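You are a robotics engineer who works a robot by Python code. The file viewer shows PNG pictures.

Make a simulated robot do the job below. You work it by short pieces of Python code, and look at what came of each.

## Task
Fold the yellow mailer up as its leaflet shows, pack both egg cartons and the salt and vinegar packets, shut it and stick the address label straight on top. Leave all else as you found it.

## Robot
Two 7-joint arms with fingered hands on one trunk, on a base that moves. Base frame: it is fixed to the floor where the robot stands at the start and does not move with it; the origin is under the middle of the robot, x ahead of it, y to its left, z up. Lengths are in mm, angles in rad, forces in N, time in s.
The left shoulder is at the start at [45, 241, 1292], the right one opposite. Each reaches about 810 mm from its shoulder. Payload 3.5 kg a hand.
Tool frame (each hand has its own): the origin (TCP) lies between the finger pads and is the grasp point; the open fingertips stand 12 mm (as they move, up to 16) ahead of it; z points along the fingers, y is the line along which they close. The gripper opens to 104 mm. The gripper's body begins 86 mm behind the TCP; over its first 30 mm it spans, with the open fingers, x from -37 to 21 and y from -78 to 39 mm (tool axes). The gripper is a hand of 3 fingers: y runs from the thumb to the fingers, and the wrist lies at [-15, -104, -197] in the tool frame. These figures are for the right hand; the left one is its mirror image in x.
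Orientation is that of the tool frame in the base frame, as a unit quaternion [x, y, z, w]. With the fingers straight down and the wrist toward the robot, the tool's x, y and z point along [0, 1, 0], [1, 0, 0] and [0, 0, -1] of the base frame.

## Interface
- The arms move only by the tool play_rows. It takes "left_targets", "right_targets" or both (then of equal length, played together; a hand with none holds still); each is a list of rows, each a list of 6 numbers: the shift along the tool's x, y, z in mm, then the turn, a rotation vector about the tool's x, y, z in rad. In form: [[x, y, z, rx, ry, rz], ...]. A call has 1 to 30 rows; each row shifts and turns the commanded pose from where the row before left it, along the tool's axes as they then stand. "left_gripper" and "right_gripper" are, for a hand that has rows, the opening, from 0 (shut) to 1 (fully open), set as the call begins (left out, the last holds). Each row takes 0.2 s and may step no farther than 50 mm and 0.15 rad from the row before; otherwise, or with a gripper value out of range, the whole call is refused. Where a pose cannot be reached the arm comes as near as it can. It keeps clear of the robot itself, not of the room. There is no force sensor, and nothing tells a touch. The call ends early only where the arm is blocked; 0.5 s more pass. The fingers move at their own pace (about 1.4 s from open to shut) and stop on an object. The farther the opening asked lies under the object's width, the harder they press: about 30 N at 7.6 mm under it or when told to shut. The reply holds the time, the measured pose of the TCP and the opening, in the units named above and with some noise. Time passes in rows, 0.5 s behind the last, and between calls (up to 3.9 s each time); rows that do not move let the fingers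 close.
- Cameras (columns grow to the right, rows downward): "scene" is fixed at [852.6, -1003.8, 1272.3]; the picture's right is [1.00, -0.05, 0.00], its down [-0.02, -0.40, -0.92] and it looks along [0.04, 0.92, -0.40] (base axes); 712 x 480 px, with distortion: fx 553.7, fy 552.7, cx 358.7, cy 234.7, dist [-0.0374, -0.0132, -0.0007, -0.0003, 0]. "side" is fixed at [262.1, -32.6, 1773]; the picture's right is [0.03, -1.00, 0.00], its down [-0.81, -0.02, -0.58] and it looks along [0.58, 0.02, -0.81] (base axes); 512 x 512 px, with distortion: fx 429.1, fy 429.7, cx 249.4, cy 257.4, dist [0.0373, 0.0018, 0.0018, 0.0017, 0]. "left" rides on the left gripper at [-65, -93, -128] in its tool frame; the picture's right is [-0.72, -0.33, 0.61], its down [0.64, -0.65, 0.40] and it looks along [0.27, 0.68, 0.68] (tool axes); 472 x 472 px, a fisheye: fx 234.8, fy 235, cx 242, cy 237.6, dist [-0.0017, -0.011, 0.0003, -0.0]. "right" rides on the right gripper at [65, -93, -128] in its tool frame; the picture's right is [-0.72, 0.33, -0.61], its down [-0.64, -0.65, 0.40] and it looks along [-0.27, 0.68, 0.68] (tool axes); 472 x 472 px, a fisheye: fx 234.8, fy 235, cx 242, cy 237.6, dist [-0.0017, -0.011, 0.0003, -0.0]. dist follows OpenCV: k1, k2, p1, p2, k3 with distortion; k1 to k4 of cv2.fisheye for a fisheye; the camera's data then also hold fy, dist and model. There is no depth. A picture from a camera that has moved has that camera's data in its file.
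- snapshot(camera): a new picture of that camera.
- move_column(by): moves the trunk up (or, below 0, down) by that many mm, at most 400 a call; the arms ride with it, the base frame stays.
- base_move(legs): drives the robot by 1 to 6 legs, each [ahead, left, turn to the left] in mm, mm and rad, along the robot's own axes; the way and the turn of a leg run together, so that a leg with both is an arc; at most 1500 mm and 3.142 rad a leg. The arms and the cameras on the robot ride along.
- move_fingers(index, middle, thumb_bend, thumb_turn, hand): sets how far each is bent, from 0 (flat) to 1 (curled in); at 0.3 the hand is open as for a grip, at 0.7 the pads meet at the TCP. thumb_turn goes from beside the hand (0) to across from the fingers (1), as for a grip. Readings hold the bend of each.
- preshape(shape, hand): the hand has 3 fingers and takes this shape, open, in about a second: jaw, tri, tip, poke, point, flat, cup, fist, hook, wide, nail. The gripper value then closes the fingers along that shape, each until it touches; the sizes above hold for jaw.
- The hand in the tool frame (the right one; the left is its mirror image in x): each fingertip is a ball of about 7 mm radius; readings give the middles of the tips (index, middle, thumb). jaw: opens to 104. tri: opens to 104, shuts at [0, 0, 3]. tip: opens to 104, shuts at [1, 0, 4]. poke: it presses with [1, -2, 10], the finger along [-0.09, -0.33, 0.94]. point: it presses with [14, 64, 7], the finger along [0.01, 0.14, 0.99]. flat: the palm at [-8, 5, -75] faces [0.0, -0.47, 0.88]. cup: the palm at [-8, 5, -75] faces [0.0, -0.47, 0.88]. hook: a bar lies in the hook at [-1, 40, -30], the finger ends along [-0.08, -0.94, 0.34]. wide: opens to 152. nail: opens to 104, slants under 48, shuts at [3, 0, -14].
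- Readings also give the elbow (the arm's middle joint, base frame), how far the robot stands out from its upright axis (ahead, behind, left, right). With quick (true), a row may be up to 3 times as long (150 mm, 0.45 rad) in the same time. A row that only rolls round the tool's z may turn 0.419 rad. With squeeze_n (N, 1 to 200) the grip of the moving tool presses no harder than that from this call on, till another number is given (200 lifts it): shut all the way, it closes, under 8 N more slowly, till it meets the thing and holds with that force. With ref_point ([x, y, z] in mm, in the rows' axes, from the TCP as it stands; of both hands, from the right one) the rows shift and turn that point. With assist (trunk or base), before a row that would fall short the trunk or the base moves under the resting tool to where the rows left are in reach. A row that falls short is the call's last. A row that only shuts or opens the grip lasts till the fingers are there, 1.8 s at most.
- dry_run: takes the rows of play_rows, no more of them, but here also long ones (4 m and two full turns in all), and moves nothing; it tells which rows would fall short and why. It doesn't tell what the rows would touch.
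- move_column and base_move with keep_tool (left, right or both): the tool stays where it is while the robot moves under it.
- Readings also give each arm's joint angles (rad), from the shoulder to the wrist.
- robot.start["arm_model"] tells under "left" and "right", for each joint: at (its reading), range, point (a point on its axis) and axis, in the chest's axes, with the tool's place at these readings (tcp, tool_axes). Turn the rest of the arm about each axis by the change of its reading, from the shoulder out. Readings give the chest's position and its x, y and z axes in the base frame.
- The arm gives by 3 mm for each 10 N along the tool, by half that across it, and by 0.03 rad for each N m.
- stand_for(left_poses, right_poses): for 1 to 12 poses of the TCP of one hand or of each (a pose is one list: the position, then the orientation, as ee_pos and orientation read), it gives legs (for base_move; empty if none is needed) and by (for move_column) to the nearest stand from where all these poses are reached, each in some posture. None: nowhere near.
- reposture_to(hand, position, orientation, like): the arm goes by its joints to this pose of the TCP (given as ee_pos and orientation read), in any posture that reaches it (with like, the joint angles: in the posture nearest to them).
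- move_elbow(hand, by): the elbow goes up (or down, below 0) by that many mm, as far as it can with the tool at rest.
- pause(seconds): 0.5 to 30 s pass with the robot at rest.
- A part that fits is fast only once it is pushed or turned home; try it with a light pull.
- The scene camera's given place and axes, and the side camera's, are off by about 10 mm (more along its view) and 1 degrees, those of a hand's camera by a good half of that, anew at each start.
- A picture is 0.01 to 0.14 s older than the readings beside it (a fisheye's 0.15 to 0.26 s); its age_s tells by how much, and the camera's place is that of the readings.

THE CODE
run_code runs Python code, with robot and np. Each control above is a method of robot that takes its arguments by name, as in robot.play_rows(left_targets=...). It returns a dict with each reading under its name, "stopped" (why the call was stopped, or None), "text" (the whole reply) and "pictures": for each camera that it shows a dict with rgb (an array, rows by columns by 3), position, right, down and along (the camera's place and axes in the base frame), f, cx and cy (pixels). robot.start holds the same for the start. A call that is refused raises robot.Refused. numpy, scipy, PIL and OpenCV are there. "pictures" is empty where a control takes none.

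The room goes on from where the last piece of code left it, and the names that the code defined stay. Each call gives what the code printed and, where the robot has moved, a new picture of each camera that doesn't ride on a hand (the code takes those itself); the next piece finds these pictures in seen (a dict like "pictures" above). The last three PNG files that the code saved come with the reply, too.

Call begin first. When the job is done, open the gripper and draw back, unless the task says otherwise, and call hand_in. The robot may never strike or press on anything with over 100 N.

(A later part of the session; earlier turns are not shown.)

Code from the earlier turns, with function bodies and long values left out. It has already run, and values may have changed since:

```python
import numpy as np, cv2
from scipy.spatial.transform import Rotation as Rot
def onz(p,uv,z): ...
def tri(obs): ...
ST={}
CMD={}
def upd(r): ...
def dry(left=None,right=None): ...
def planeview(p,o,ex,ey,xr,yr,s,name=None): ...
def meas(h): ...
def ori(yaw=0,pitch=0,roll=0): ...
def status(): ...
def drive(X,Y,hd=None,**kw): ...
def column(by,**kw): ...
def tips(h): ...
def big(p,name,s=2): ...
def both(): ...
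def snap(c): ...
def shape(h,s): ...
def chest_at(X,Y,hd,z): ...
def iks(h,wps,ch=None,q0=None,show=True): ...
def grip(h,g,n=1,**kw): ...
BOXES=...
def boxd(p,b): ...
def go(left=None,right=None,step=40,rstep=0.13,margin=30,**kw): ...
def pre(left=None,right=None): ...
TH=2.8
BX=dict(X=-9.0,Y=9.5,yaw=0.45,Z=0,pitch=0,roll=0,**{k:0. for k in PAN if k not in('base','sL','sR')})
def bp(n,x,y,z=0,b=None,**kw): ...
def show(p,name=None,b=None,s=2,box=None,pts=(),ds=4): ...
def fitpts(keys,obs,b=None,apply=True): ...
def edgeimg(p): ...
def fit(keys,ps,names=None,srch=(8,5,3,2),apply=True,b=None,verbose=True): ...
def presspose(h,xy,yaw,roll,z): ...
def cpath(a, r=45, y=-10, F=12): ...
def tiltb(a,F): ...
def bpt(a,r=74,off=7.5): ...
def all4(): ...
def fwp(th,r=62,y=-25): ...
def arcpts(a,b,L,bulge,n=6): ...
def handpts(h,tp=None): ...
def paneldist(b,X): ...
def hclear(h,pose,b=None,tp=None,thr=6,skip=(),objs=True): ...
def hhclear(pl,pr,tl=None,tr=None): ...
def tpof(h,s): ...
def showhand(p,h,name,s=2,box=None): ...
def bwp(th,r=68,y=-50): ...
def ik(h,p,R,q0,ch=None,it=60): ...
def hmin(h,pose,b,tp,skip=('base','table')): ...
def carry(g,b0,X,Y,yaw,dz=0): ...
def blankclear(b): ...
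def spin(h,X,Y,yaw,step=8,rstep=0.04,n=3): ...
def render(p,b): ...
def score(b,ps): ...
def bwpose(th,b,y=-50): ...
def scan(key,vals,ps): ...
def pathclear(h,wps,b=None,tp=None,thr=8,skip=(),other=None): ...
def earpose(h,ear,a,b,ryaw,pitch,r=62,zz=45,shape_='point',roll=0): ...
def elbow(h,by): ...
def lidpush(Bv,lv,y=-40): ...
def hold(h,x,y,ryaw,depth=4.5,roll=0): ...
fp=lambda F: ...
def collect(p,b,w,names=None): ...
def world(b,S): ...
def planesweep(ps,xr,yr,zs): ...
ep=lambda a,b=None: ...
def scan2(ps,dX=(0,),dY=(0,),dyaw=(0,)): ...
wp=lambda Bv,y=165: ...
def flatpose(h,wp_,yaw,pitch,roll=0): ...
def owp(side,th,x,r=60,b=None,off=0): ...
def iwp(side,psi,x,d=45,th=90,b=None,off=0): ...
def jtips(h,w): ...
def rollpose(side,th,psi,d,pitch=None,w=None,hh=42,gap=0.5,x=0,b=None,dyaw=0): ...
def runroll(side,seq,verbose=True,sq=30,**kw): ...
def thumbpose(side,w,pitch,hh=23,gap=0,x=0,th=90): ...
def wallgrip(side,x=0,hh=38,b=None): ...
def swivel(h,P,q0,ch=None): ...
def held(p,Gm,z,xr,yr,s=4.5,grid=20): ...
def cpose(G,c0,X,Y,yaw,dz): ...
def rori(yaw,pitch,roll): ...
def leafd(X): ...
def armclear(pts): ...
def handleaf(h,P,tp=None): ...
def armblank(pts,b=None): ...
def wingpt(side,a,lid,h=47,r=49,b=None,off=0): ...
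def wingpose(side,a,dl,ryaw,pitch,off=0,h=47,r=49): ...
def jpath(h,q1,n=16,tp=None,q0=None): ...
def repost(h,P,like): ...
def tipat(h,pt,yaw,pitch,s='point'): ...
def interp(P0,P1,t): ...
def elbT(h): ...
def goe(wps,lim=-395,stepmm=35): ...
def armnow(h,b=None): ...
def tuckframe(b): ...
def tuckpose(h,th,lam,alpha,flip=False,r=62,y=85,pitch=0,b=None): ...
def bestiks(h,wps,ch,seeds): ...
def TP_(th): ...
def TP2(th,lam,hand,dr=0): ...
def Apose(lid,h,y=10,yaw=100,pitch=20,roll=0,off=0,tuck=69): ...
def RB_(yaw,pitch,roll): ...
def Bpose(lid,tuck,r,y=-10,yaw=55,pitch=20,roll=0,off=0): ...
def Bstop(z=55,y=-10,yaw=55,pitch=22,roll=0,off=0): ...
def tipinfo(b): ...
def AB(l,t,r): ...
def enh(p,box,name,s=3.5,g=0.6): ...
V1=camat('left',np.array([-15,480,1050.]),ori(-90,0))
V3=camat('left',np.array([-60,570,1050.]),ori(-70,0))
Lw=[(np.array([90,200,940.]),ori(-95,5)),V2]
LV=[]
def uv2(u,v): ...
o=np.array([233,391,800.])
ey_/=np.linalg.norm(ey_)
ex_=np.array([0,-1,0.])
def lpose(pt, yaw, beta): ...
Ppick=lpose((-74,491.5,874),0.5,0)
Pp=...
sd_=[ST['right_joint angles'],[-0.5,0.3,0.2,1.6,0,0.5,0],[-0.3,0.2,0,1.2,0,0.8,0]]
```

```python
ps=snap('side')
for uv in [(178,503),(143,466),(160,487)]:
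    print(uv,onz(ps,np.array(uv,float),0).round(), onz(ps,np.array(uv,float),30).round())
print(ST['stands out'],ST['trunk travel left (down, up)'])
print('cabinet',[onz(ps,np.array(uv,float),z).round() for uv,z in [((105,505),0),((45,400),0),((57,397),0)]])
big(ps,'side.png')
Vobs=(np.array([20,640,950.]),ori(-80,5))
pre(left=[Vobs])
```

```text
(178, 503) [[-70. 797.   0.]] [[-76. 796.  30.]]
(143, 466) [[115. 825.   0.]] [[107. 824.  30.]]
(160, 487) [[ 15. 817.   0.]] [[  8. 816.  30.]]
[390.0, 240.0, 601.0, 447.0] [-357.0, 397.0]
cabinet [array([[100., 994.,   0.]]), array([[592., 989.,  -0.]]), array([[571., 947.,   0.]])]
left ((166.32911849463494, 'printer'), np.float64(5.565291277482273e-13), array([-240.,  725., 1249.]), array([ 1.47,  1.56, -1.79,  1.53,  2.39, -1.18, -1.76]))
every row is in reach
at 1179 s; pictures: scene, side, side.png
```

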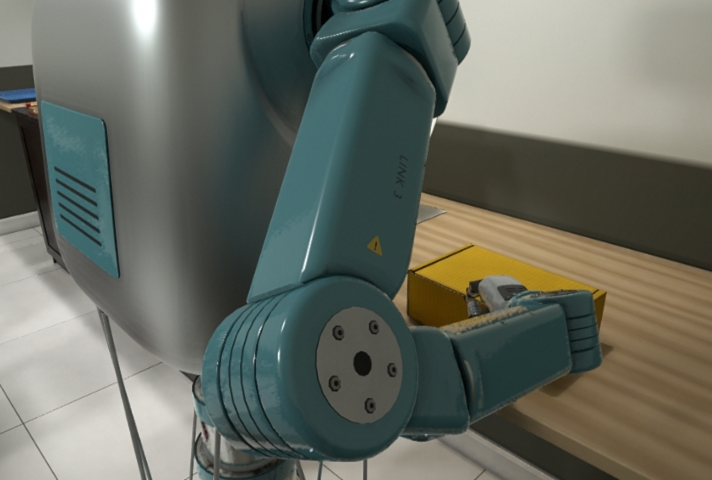

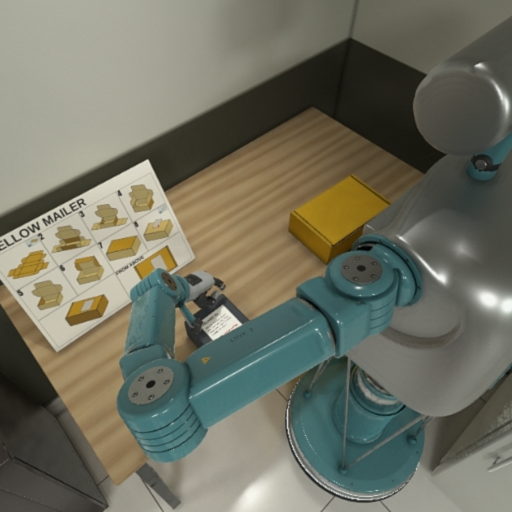

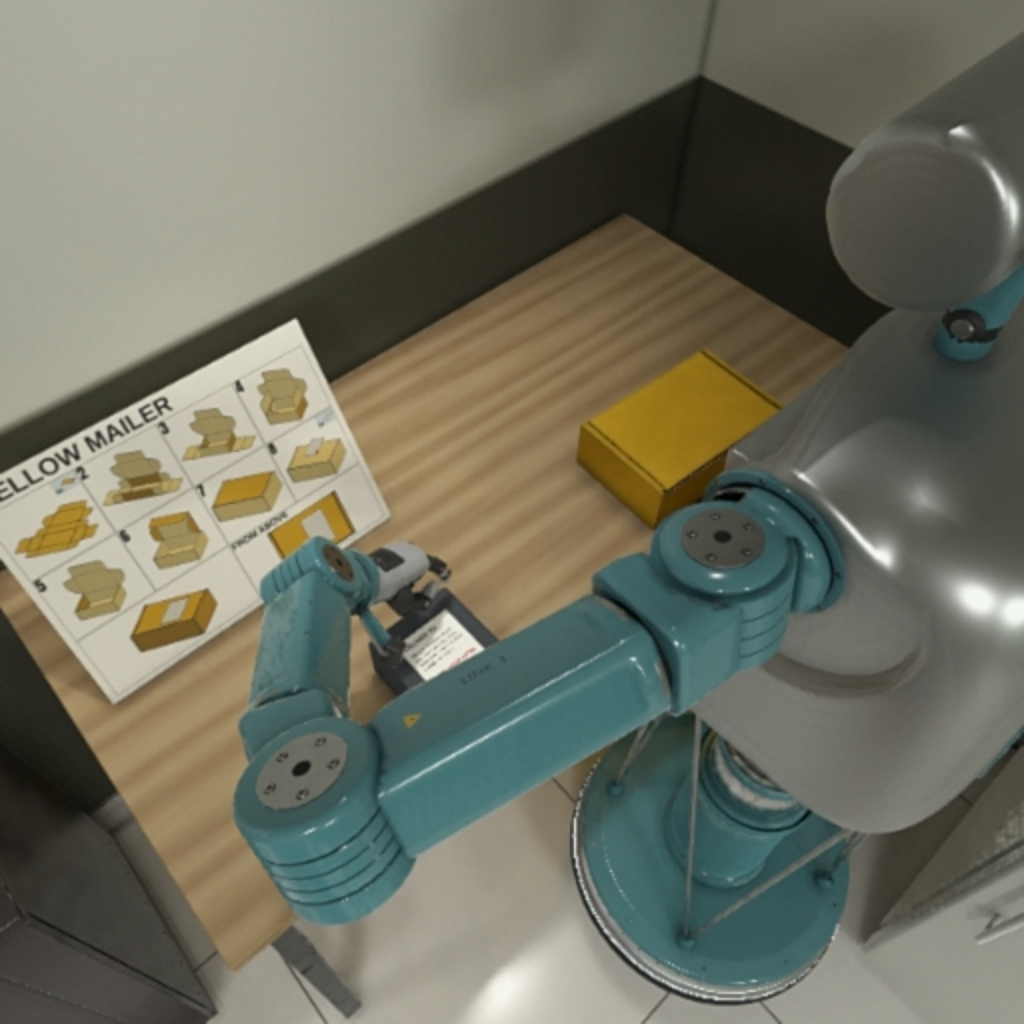

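```python
go(left=[(np.array([20,600,950.]),ori(-80,5))],check=True)
drive(-390,430,0,keep_tool='left')
status()
shape('right','jaw'); grip('right',0.25,4,squeeze_n=30)
Pr=lpose((-170,175,930),0,10)
r=iks('right',[Pr],q0=np.array([-0.5,0.3,0.2,1.6,0,0.5,0]))[0]
print(jpath('right',r[0],tp=tpof('right',0.25)))
```

```text
left at [ 19.4 602.7 950.1] err [-0.6  2.7  0.1] rot [-0.001 -0.005  0.001] w 0.2
t 1185.7 robot -396 426 -0.3 chest [-361.  423. 1263.]
left [ 21.2 594.3 949.8] z [ 0.02 -0.09 -1.  ] y [ 0.17 -0.98  0.09] w 0.2 elb [-162.  906. 1237.] q [1.578, 1.023, -1.892, 1.913, 1.946, -0.618, -0.829]
right [-168.2  177.9  874.5] z [ 0.33  0.33 -0.88] y [0.62 0.63 0.47] w 0.0 elb [-552.   55. 1085.] q [-0.887, 0.389, 0.377, 2.248, 1.703, -0.805, -1.443]
right [-174.  175.  931.] err 0.0 q [-0.88  0.2  -0.09  1.82  0.22  1.22 -0.15] elb [-570.  127. 1070.] wr [-386.  160.  862.]
0.0 [-169.  178.  876.] arm 108 microwave (199, 'F') leaf 408 hh 364 
0.07 [-159.  159.  855.] arm 111 microwave (195, 'F') leaf 401 hh 378 
0.13 [-152.  140.  837.] arm 114 microwave (193, 'F') leaf 397 hh 395 
0.2 [-146.  122.  824.] arm 118 microwave (192, 'F') leaf 398 hh 412 middle_tip~table:25 index_tip~table:27 middle_d~table:34 index_d~table:35
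0.27 [-142.  105.  815.] arm 121 microwave (193, 'F') leaf 402 hh 427 middle_tip~table:15 index_tip~table:16 index_d~table:24 middle_d~table:24
0.33 [-139.   90.  810.] arm 125 microwave (196, 'F') leaf 408 hh 441 index_tip~table:10 middle_tip~table:11 index_d~table:19 middle_d~table:20 index~table:31 middle~table:33
0.4 [-136.   79.  809.] arm 129 microwave (200, 'F') leaf 416 hh 451 index_tip~table:9 middle_tip~table:11 index_d~table:18 middle_d~table:21 index~table:30 middle~table:34
0.47 [-134.   71.  812.] arm 132 microwave (204, 'F') leaf 423 hh 457 index_tip~table:12 middle_tip~table:15 index_d~table:23 middle_d~table:26 thumb_tip~table:33 index~table:35
0.53 [-133.   67.  819.] arm 131 fridge (210, 'F') leaf 428 hh 459 index_tip~table:20 middle_tip~table:24 index_d~table:31 thumb_tip~table:31 middle_d~table:35
0.6 [-133.   68.  829.] arm 127 fridge (216, 'F') leaf 433 hh 458 thumb_tip~table:32 index_tip~table:32
0.67 [-134.   74.  843.] arm 124 fridge (223, 'F') leaf 435 hh 453 
0.73 [-136.   86.  858.] arm 121 fridge (230, 'F') leaf 437 hh 445 
0.8 [-141.  102.  875.] arm 119 fridge (239, 'F') leaf 438 hh 433 
0.87 [-148.  123.  893.] arm 118 fridge (248, 'F') leaf 440 hh 417 
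0.93 [-159.  148.  912.] arm 117 fridge (258, 'F') leaf 441 hh 399 
1.0 [-174.  175.  931.] arm 116 fridge (269, 'F') leaf 445 hh 381 
None
at 1189 s; pictures: scene, side
```

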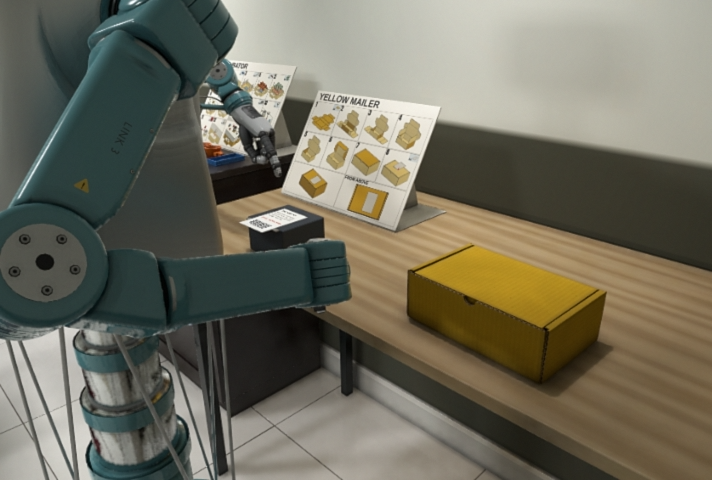

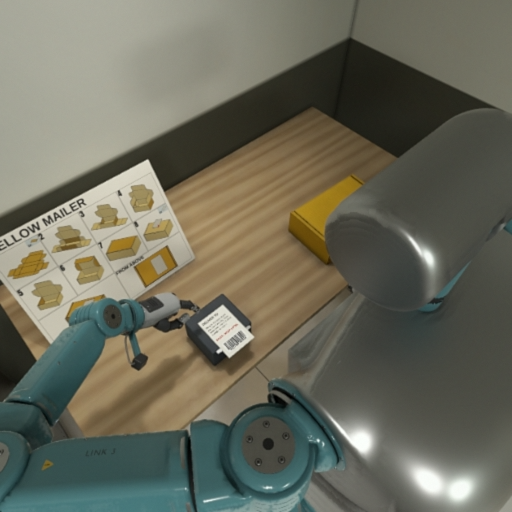

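```python
Rw=[(np.array([-100,225,900.]),ori(30,30)),(np.array([-70,230,905.]),ori(0,35)),(np.array([-80,210,920.]),ori(0,60)),lpose((-130,185,930),0,8)]
pathclear('right',Rw,tp=tpof('right',0.25),thr=50)
_=iks('right',Rw); pre(right=Rw)
```

```text
right path: [] other hand (288, 'index_tip', 'index')
right [-100.  225.  900.] err 0.0 q [-0.72  0.19  0.19  2.4   1.09 -0.66 -0.92] elb [-535.  122. 1037.] wr [-256.  117. 1019.]
right [-70. 230. 905.] err 0.0 q [-0.76 -0.11 -0.08  2.39 -0.07 -0.29 -0.07] elb [-546.  216. 1041.] wr [-269.  215. 1007.]
right [-80. 210. 920.] err 0.0 q [-0.79  0.07 -0.09  2.11  0.24  0.47 -0.26] elb [-555.  163. 1047.] wr [-303.  195.  928.]
right [-134.  185.  931.] err 0.0 q [-0.74  0.31 -0.24  1.79  0.38  1.2  -0.32] elb [-535.   96. 1045.] wr [-344.  170.  855.]
right ((117.04553404612443, 'microwave'), np.float64(4.016710578483961e-13), array([-517.,   62., 1046.]), array([-0.69,  0.45, -0.38,  1.79,  0.54,  1.27, -0.46]))
every row is in reach
at 1189 s; pictures: scene, side
```

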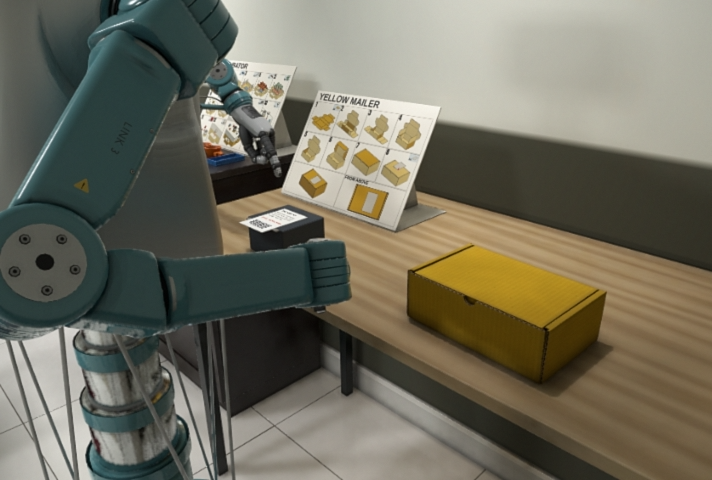

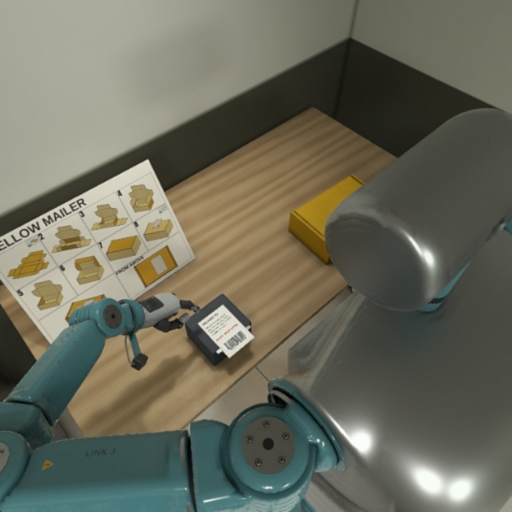

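```python
go(right=Rw,check=True)
status()
drive(-410,750,0,keep_tool='left')
column(-40,keep_tool='both')
status()
pl,pr=both()
big(pl,'pl.png'); big(pr,'pr.png')
print(dry(right=[lpose((-120,491.5,874),0.5,0),Ppick]))
```

```text
right at [-134.9  184.7  931.6] err [-0.9 -0.3  1. ] rot [-0.006 -0.     0.009] w 25.3
t 1193.4 robot -396 426 -0.3 chest [-362.  423. 1262.]
left [ 21.  594.6 949.7] z [ 0.02 -0.09 -1.  ] y [ 0.17 -0.98  0.09] w 0.2 elb [-162.  906. 1237.] q [1.58, 1.023, -1.892, 1.915, 1.944, -0.62, -0.827]
right [-134.9  184.7  931.6] z [ 0.99  0.01 -0.14] y [0.14 0.01 0.99] w 25.3 elb [-483.   17. 1048.] q [-0.588, 0.628, -0.609, 1.799, 0.731, 1.396, -0.635]
t 1201.7 robot -409 744 0.3 chest [-368.  746. 1225.]
left [ 22.5 595.5 950.6] z [ 0.02 -0.09 -1.  ] y [ 0.17 -0.98  0.09] w 0.2 elb [ -46.  982. 1218.] q [1.695, 0.058, -1.862, 1.513, 1.536, -0.55, 0.091]
right [-150.4  508.6  932.5] z [ 0.99  0.01 -0.14] y [0.14 0.01 0.99] w 25.3 elb [-499.  324. 1031.] q [-0.667, 0.689, -0.572, 1.983, 0.745, 1.356, -0.714]
every row is in reach
right fingertips at the last pose, as now bent (base frame): [[666.0, 13.0, 893.0], [677.0, 0.0, 893.0], [670.0, 8.0, 852.0]]
at 1203 s; pictures: scene, side, pl.png, pr.png
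```

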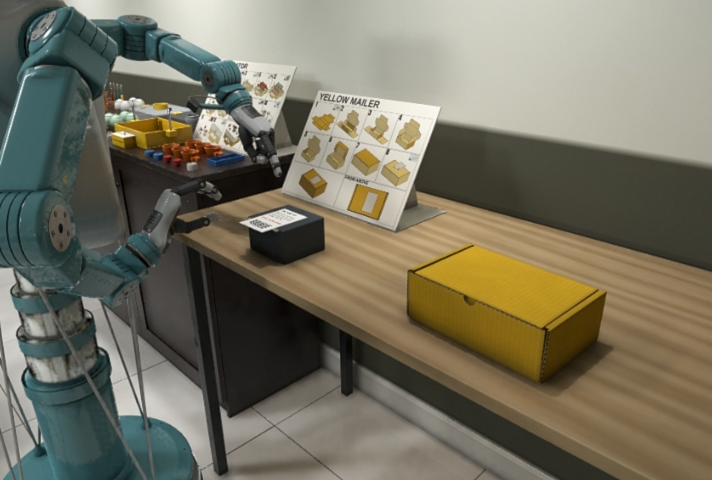

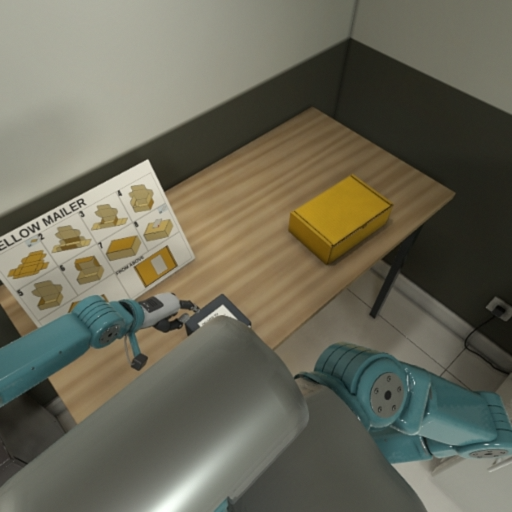

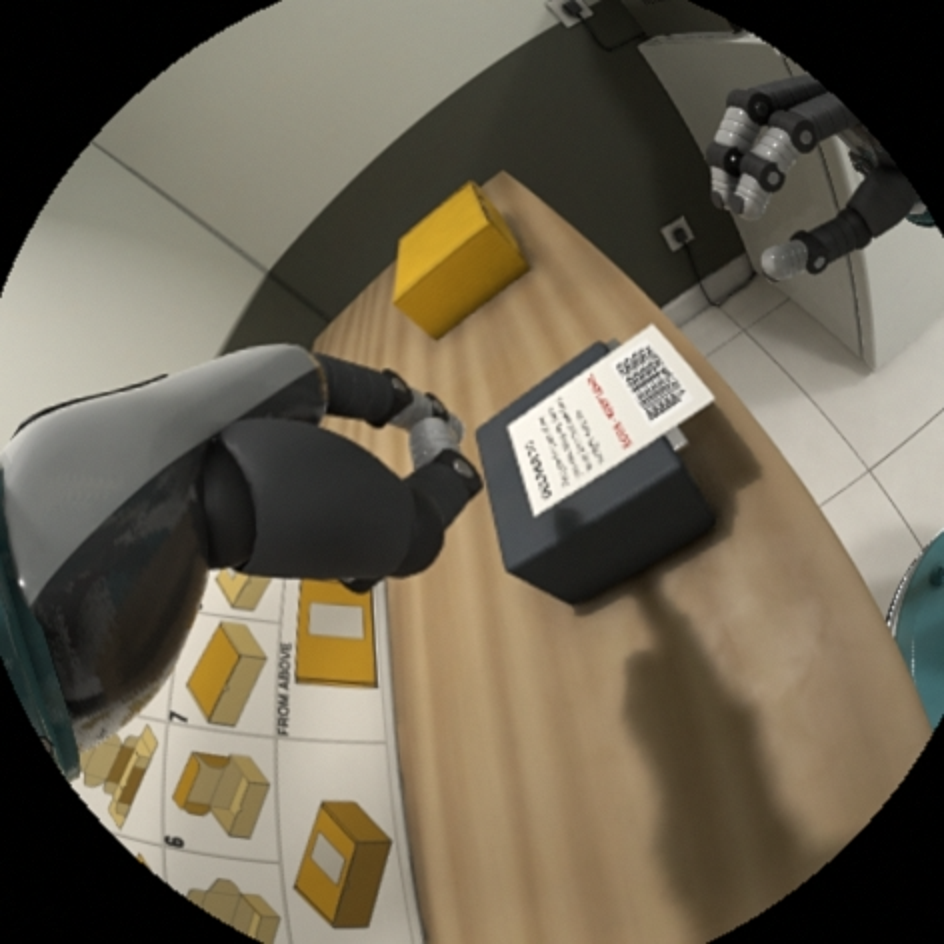

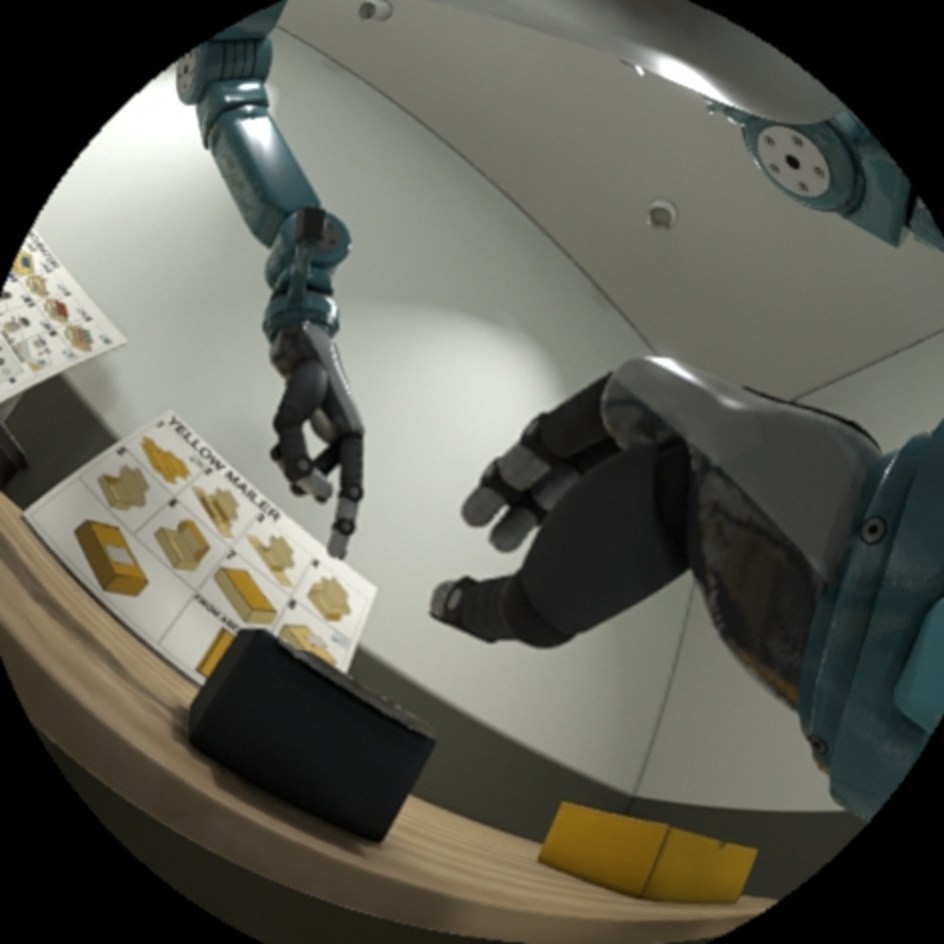

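```python
c=np.array([onz(pl,uv2(*u),874.3)[0] for u in [(507,427),(533,516),(654,324),(714,398)]]); print(c.round(1))
go(right=[lpose((-135,492,874),0.5,0)],check=True,step=20)
upd(robot.pause(seconds=0.5))
pl,pr=both()
big(pl,'pl.png'); big(pr,'pr.png'); enh(pr,(110,200,290,380),'c0.png',s=5); print(tips('right'))
```

```text
[[ 33.9 451.8 874.3]
 [ 32.8 527.8 874.3]
 [-82.4 451.3 874.3]
 [-82.6 526.2 874.3]]
right at [-138.8  492.9  873.8] err [ 0.2  0.9 -0.2] rot [-0.001 -0.001  0.002] w 25.3
[[-135.25   498.467  894.176]
 [-135.805  482.162  894.506]
 [-135.562  492.894  852.887]]
at 1205 s; pictures: scene, side, pl.png, pr.png, c0.png
```

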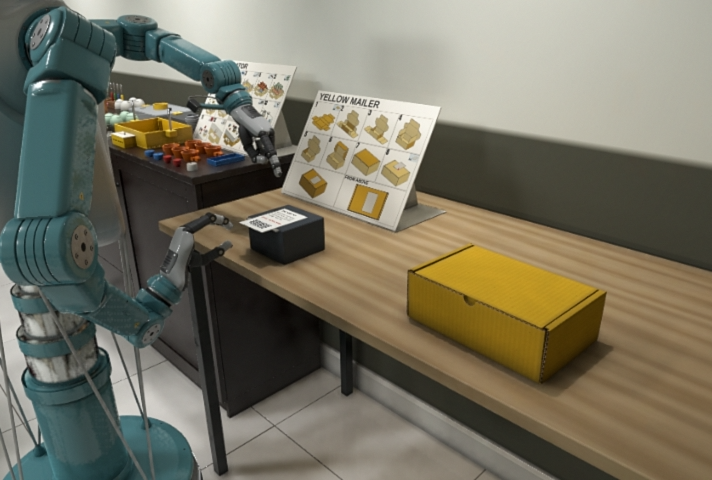

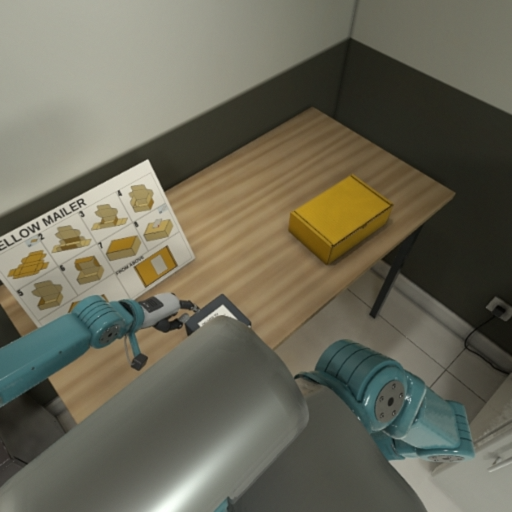

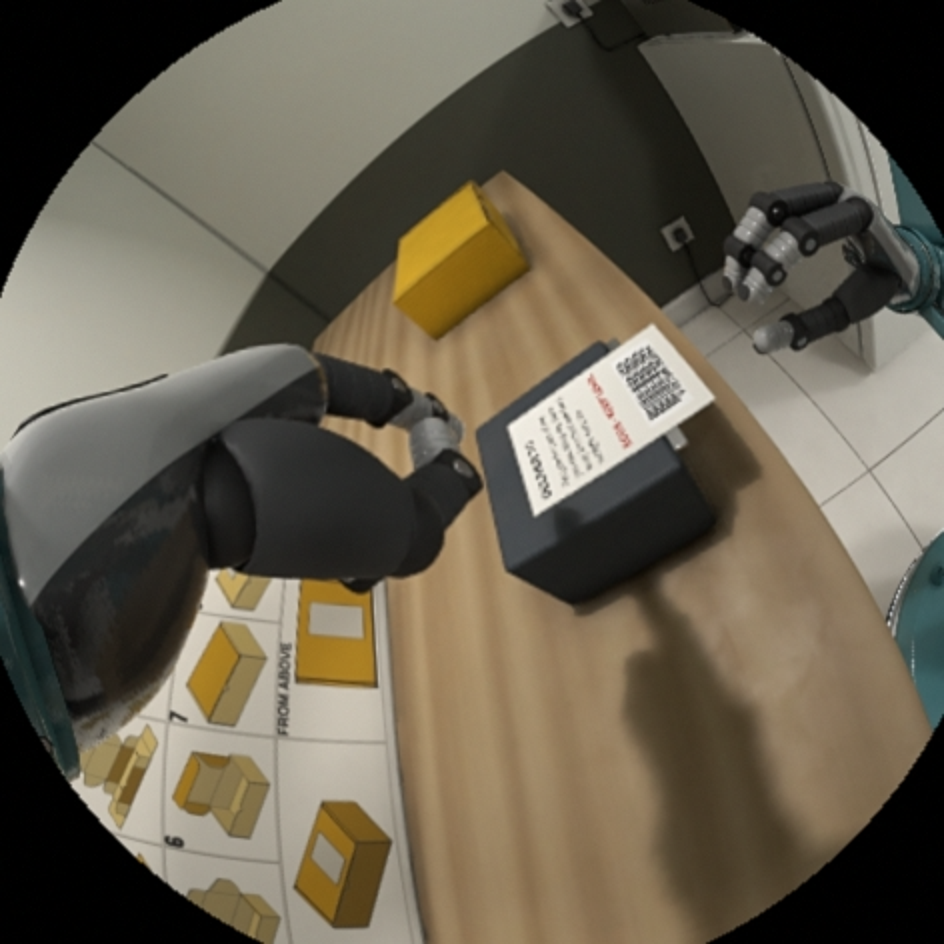

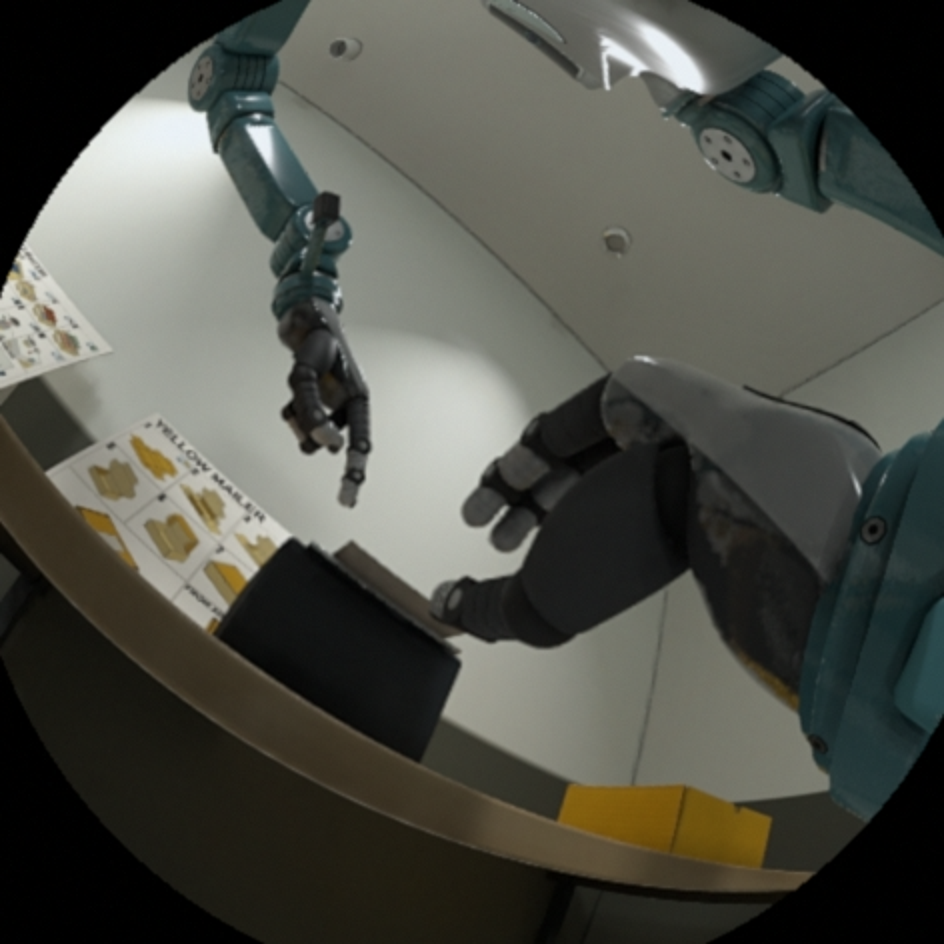

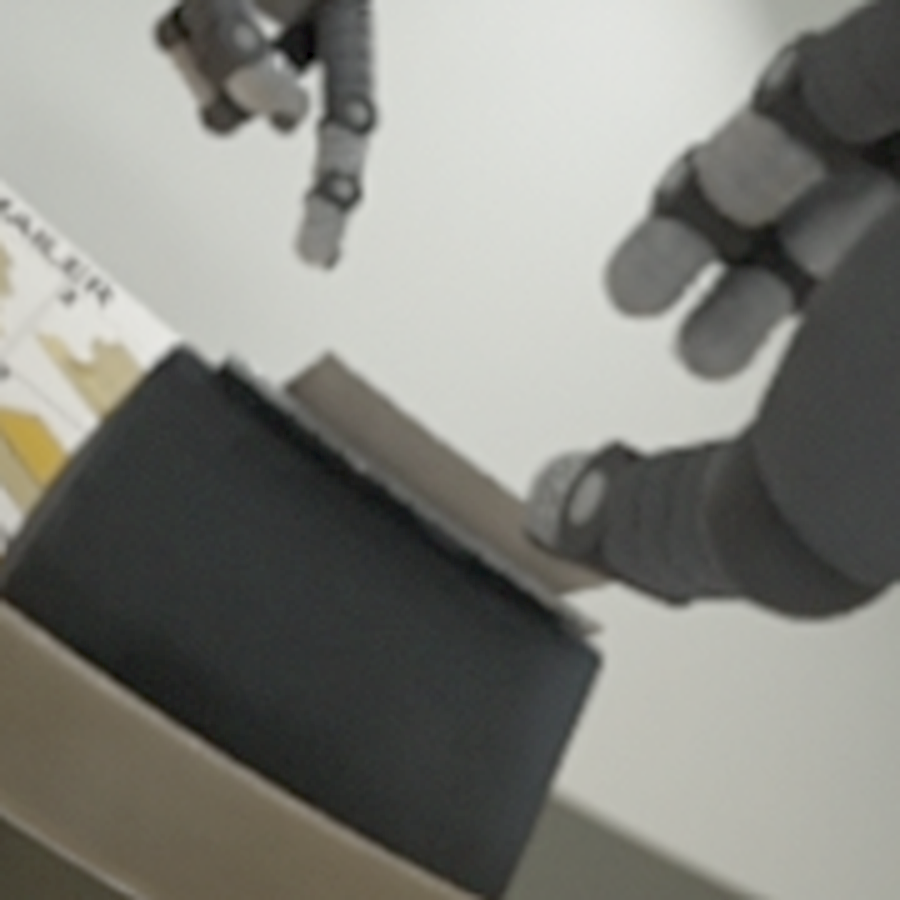

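```python
q,res_=tri([(pl,uv2(714,398)),(pr,np.array([110+330.5/5-0.5,200+352.5/5-0.5]))]); print(q,res_)
zl=float(np.clip(q[2],872,876))
c=np.array([onz(pl,uv2(*u),zl)[0] for u in [(507,427),(533,516),(654,324),(714,398)]]); print(c.round(1))
near=(c[2]+c[3])/2; farm=(c[0]+c[1])/2; lyaw=np.degrees(np.arctan2(*(farm-near)[[1,0]])); print(near,lyaw)
Ppick=lpose(near+[11.5,0.5,0],0.5,0)
print(hclear('right',Ppick,BX,tpof('right',0.25),30))
go(right=[lpose(near+[-20,0.5,0],0.5,0),Ppick],check=True,step=12)
upd(robot.pause(seconds=0.5))
pl,pr=both()
print(tips('right'))
enh(pl,(230,100,430,300),'c1.png',s=4.5,g=0.9); enh(pr,(130,180,310,360),'c0.png',s=5)
```

```text
[-82.725 526.155 875.051] [0.7, 0.7]
[[ 33.6 453.  875.1]
 [ 32.5 528.6 875.1]
 [-82.2 452.4 875.1]
 [-82.4 527.  875.1]]
[-82.281 489.695 875.051] 0.5398624031149102
thumb_d~label:-8 thumb_tip~label:-7 index_tip~label:0 middle_tip~label:0 thumb~label:2 index_d~label:6 middle_d~label:7 index~label:13 middle~label:15 thumb_tip~printer:20 middle_tip~printer:21 index_tip~printer:21 thumb~table:26 thumb_d~printer:30
right at [-74.4 492.4 874.6] err [ 0.4  2.2 -0.5] rot [-0.001  0.003  0.001] w 25.3
[[-70.732 497.881 894.784]
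 [-71.278 481.576 895.104]
 [-70.987 492.332 853.491]]
at 1209 s; pictures: scene, side, c1.png, c0.png
```

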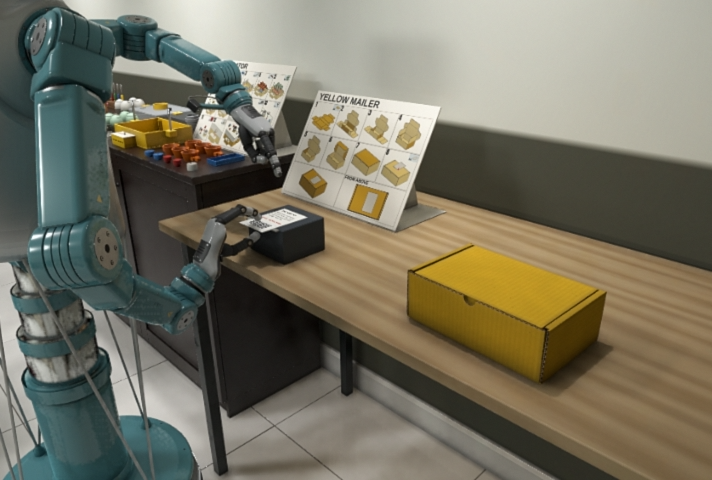

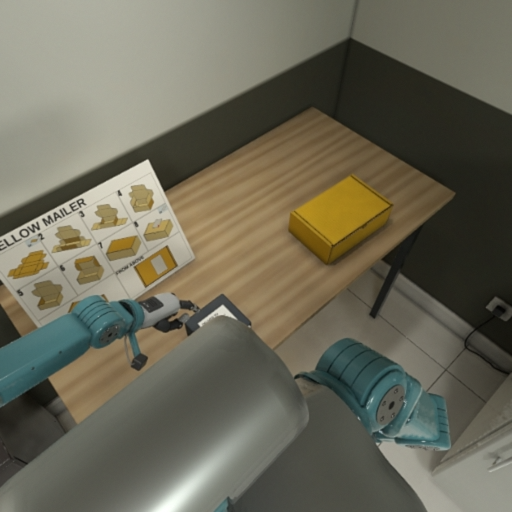

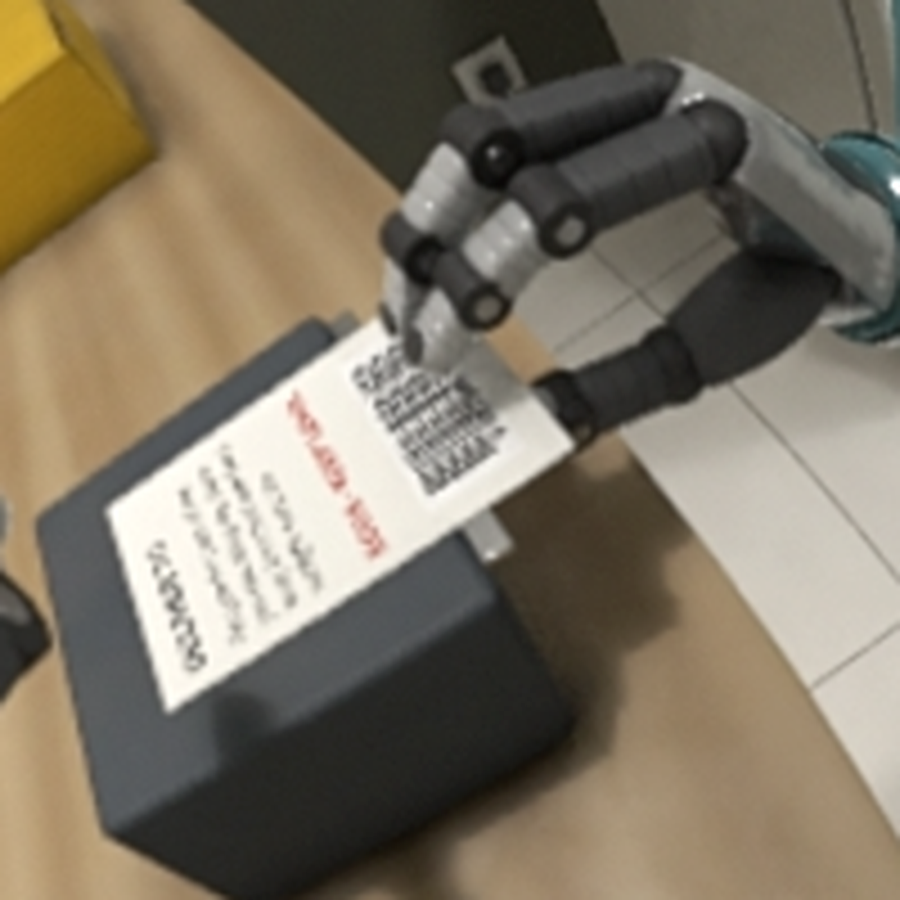

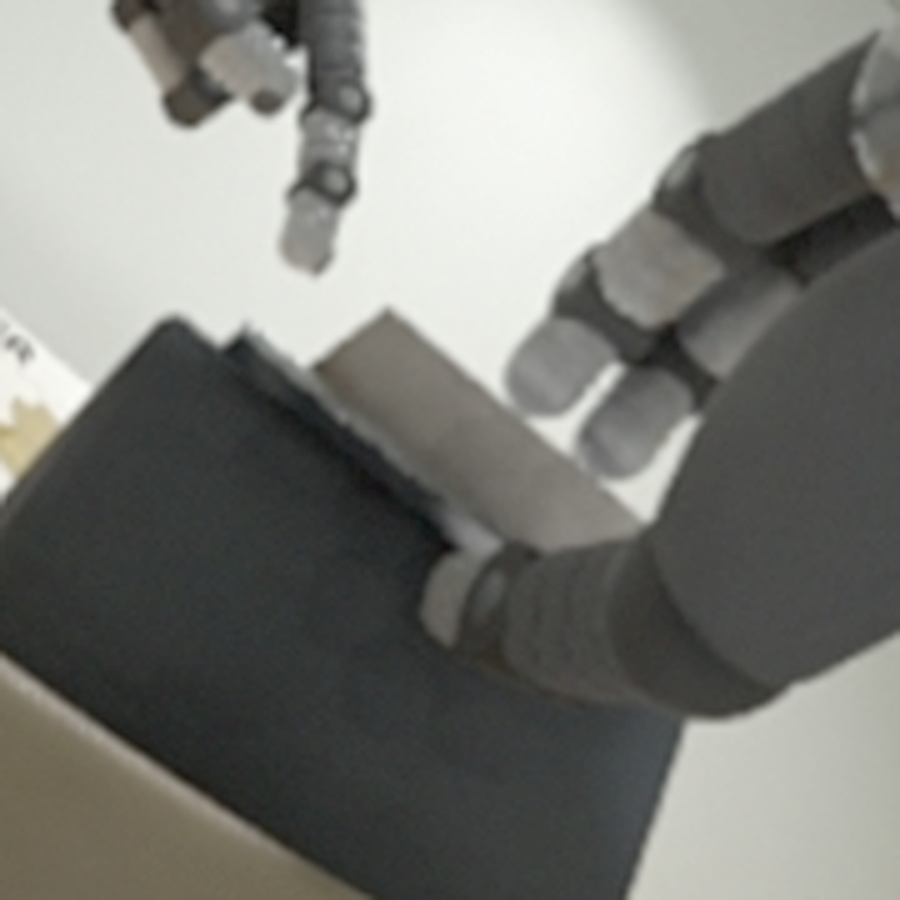

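```python
grip('right',0.10,3,squeeze_n=7)
grip('right',0,5,squeeze_n=7)
print(ST['right_width'],tips('right'))
pl,pr=both()
enh(pl,(230,100,430,300),'c1.png',s=4.5,g=0.9); enh(pr,(130,180,310,360),'c0.png',s=5)
```

```text
0.3 [[-70.83  498.509 879.976]
 [-69.873 481.419 881.502]
 [-71.824 492.881 868.69 ]]
at 1213 s; pictures: scene, side, c1.png, c0.png
```

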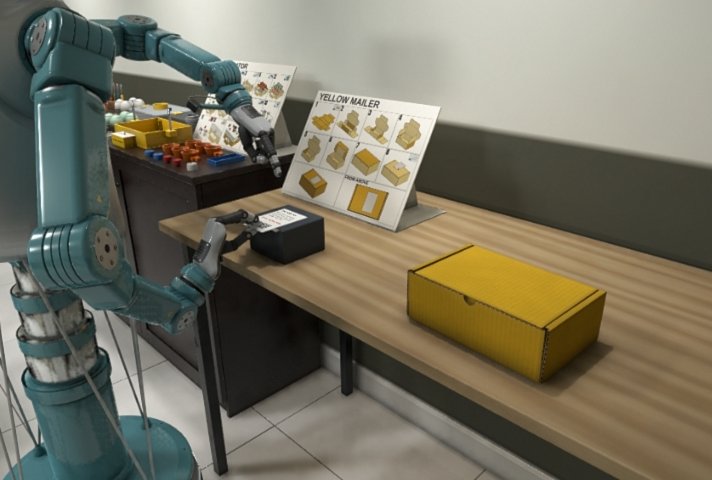

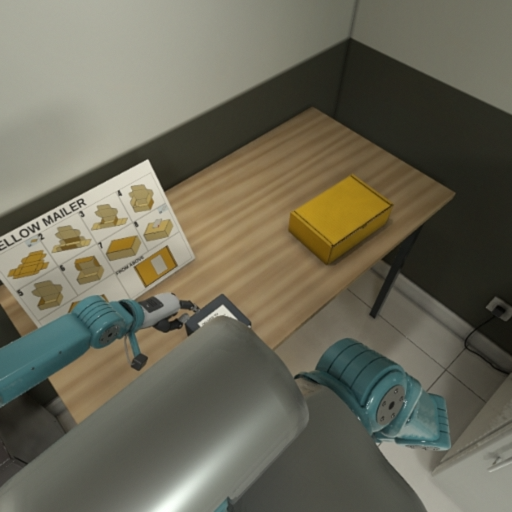

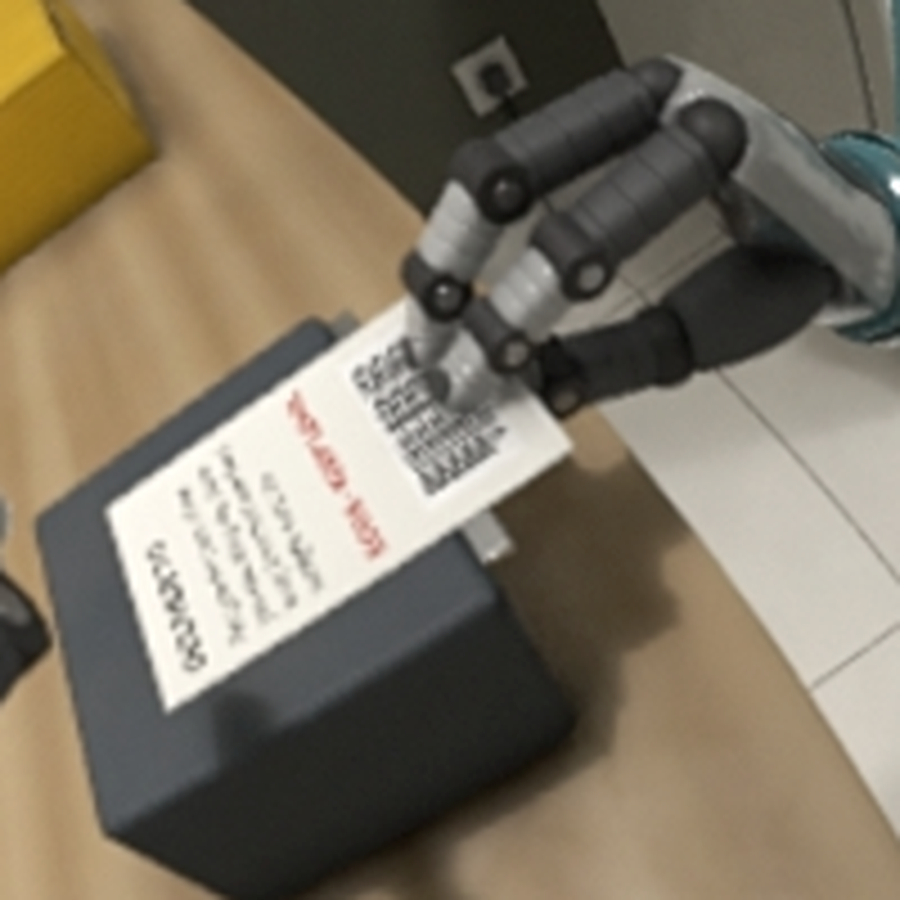

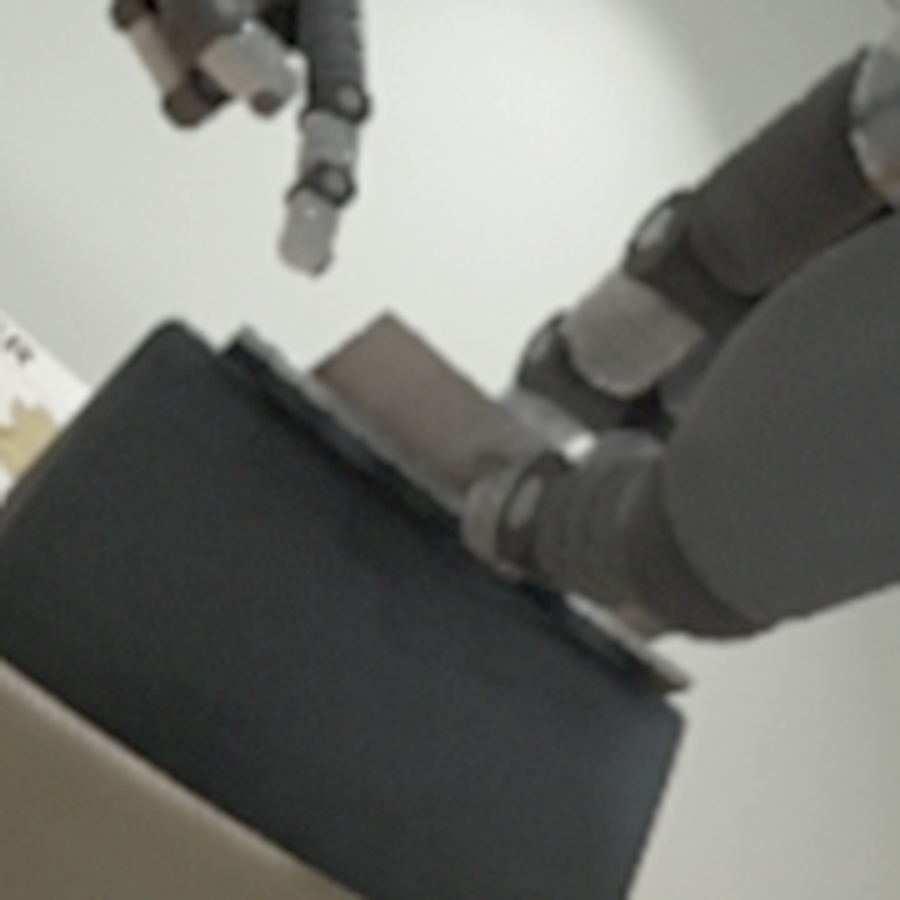

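```python
Gp=meas('right')
p,R=CMD['right']
go(right=[(p+[0,0,10],R)],step=2.5)
upd(robot.pause(seconds=0.5))
print(ST['right_width'],tips('right'))
pl,pr=both()
enh(pl,(230,100,430,300),'c1.png',s=4.5,g=0.9); enh(pr,(130,180,310,360),'c0.png',s=5)
```

```text
right at [-75.  490.3 883.9] err [-0.2  0.1 -1.2] rot [-0.     0.004 -0.001] w 0.3
0.3 [[-71.467 496.222 888.584]
 [-70.503 479.132 890.101]
 [-72.444 490.6   877.293]]
at 1216 s; pictures: scene, side, c1.png, c0.png
```

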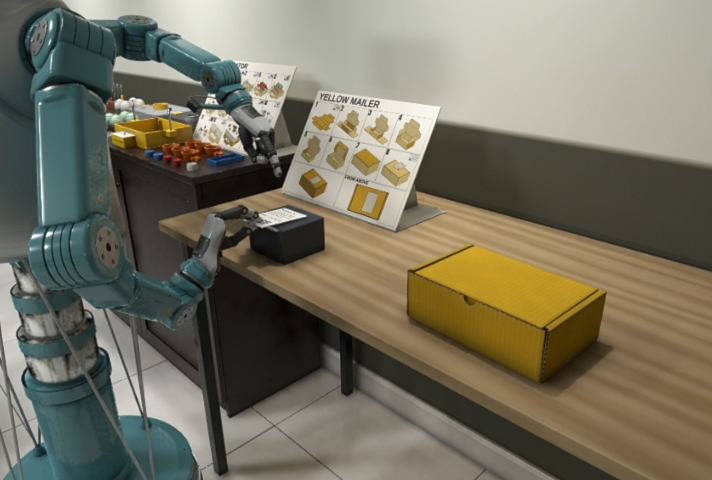

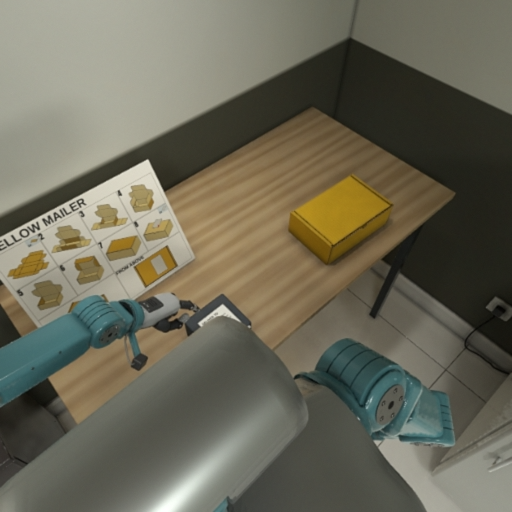

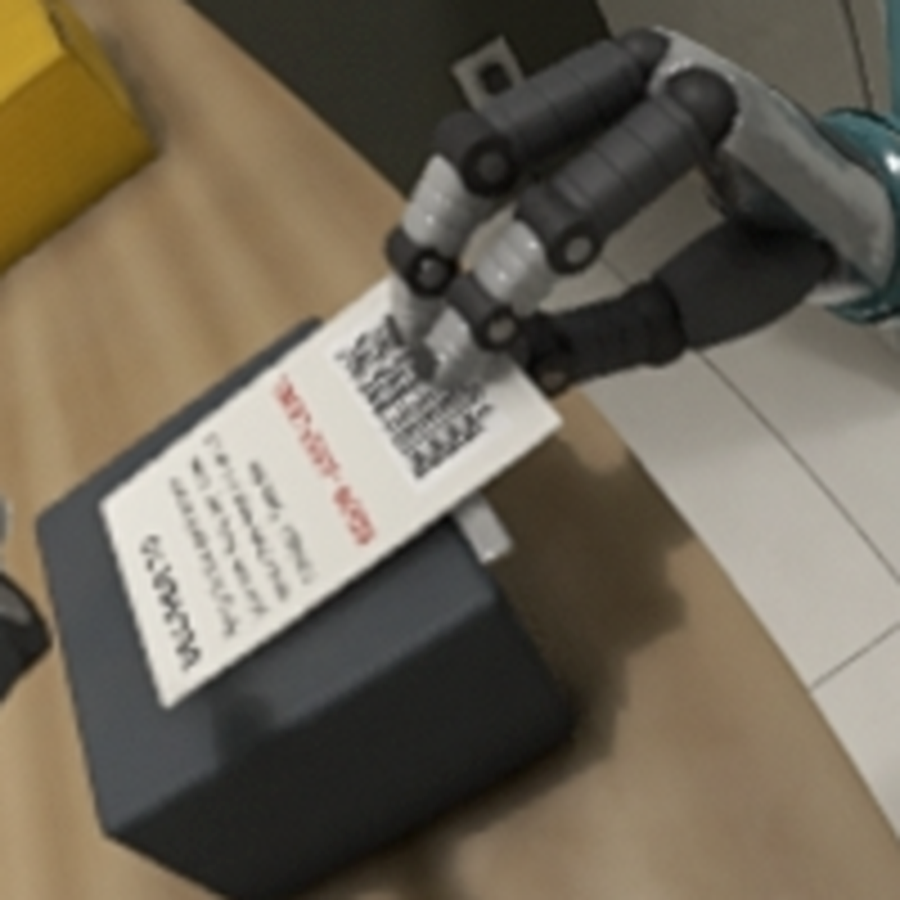

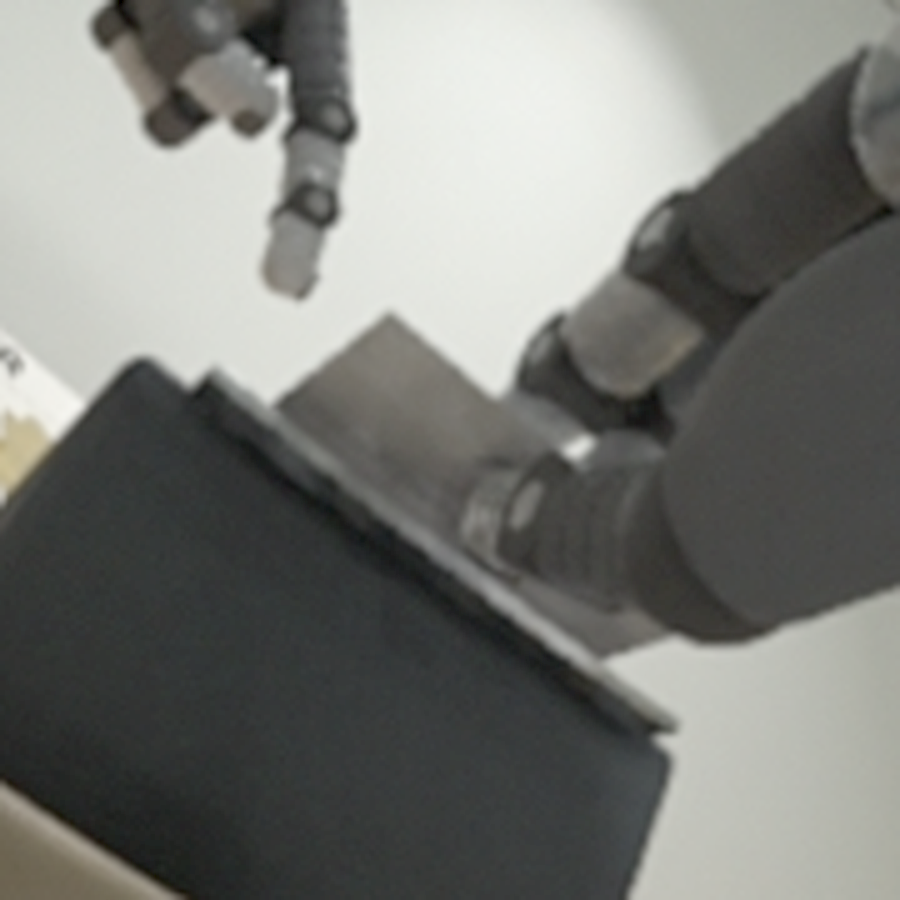

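```python
p,R=CMD['right']
go(right=[(p+[0,0,30],R)],step=5)
upd(robot.pause(seconds=1.0))
print(ST['right_width'],tips('right'))
pl,pr=both(); ps=snap('scene')
enh(pl,(210,80,430,300),'c1.png',s=4.2,g=0.9); enh(pr,(110,180,310,380),'c0.png',s=4.5); enh(ps,(190,160,350,280),'c2.png',s=6,g=0.9)
```

```text
right at [-74.5 490.1 913.8] err [ 0.3 -0.1 -1.3] rot [-0.002  0.004 -0.002] w 0.3
0.3 [[-70.996 496.177 918.692]
 [-69.979 479.089 920.201]
 [-71.94  490.558 907.397]]
at 1219 s; pictures: scene, side, c1.png, c0.png, c2.png
```

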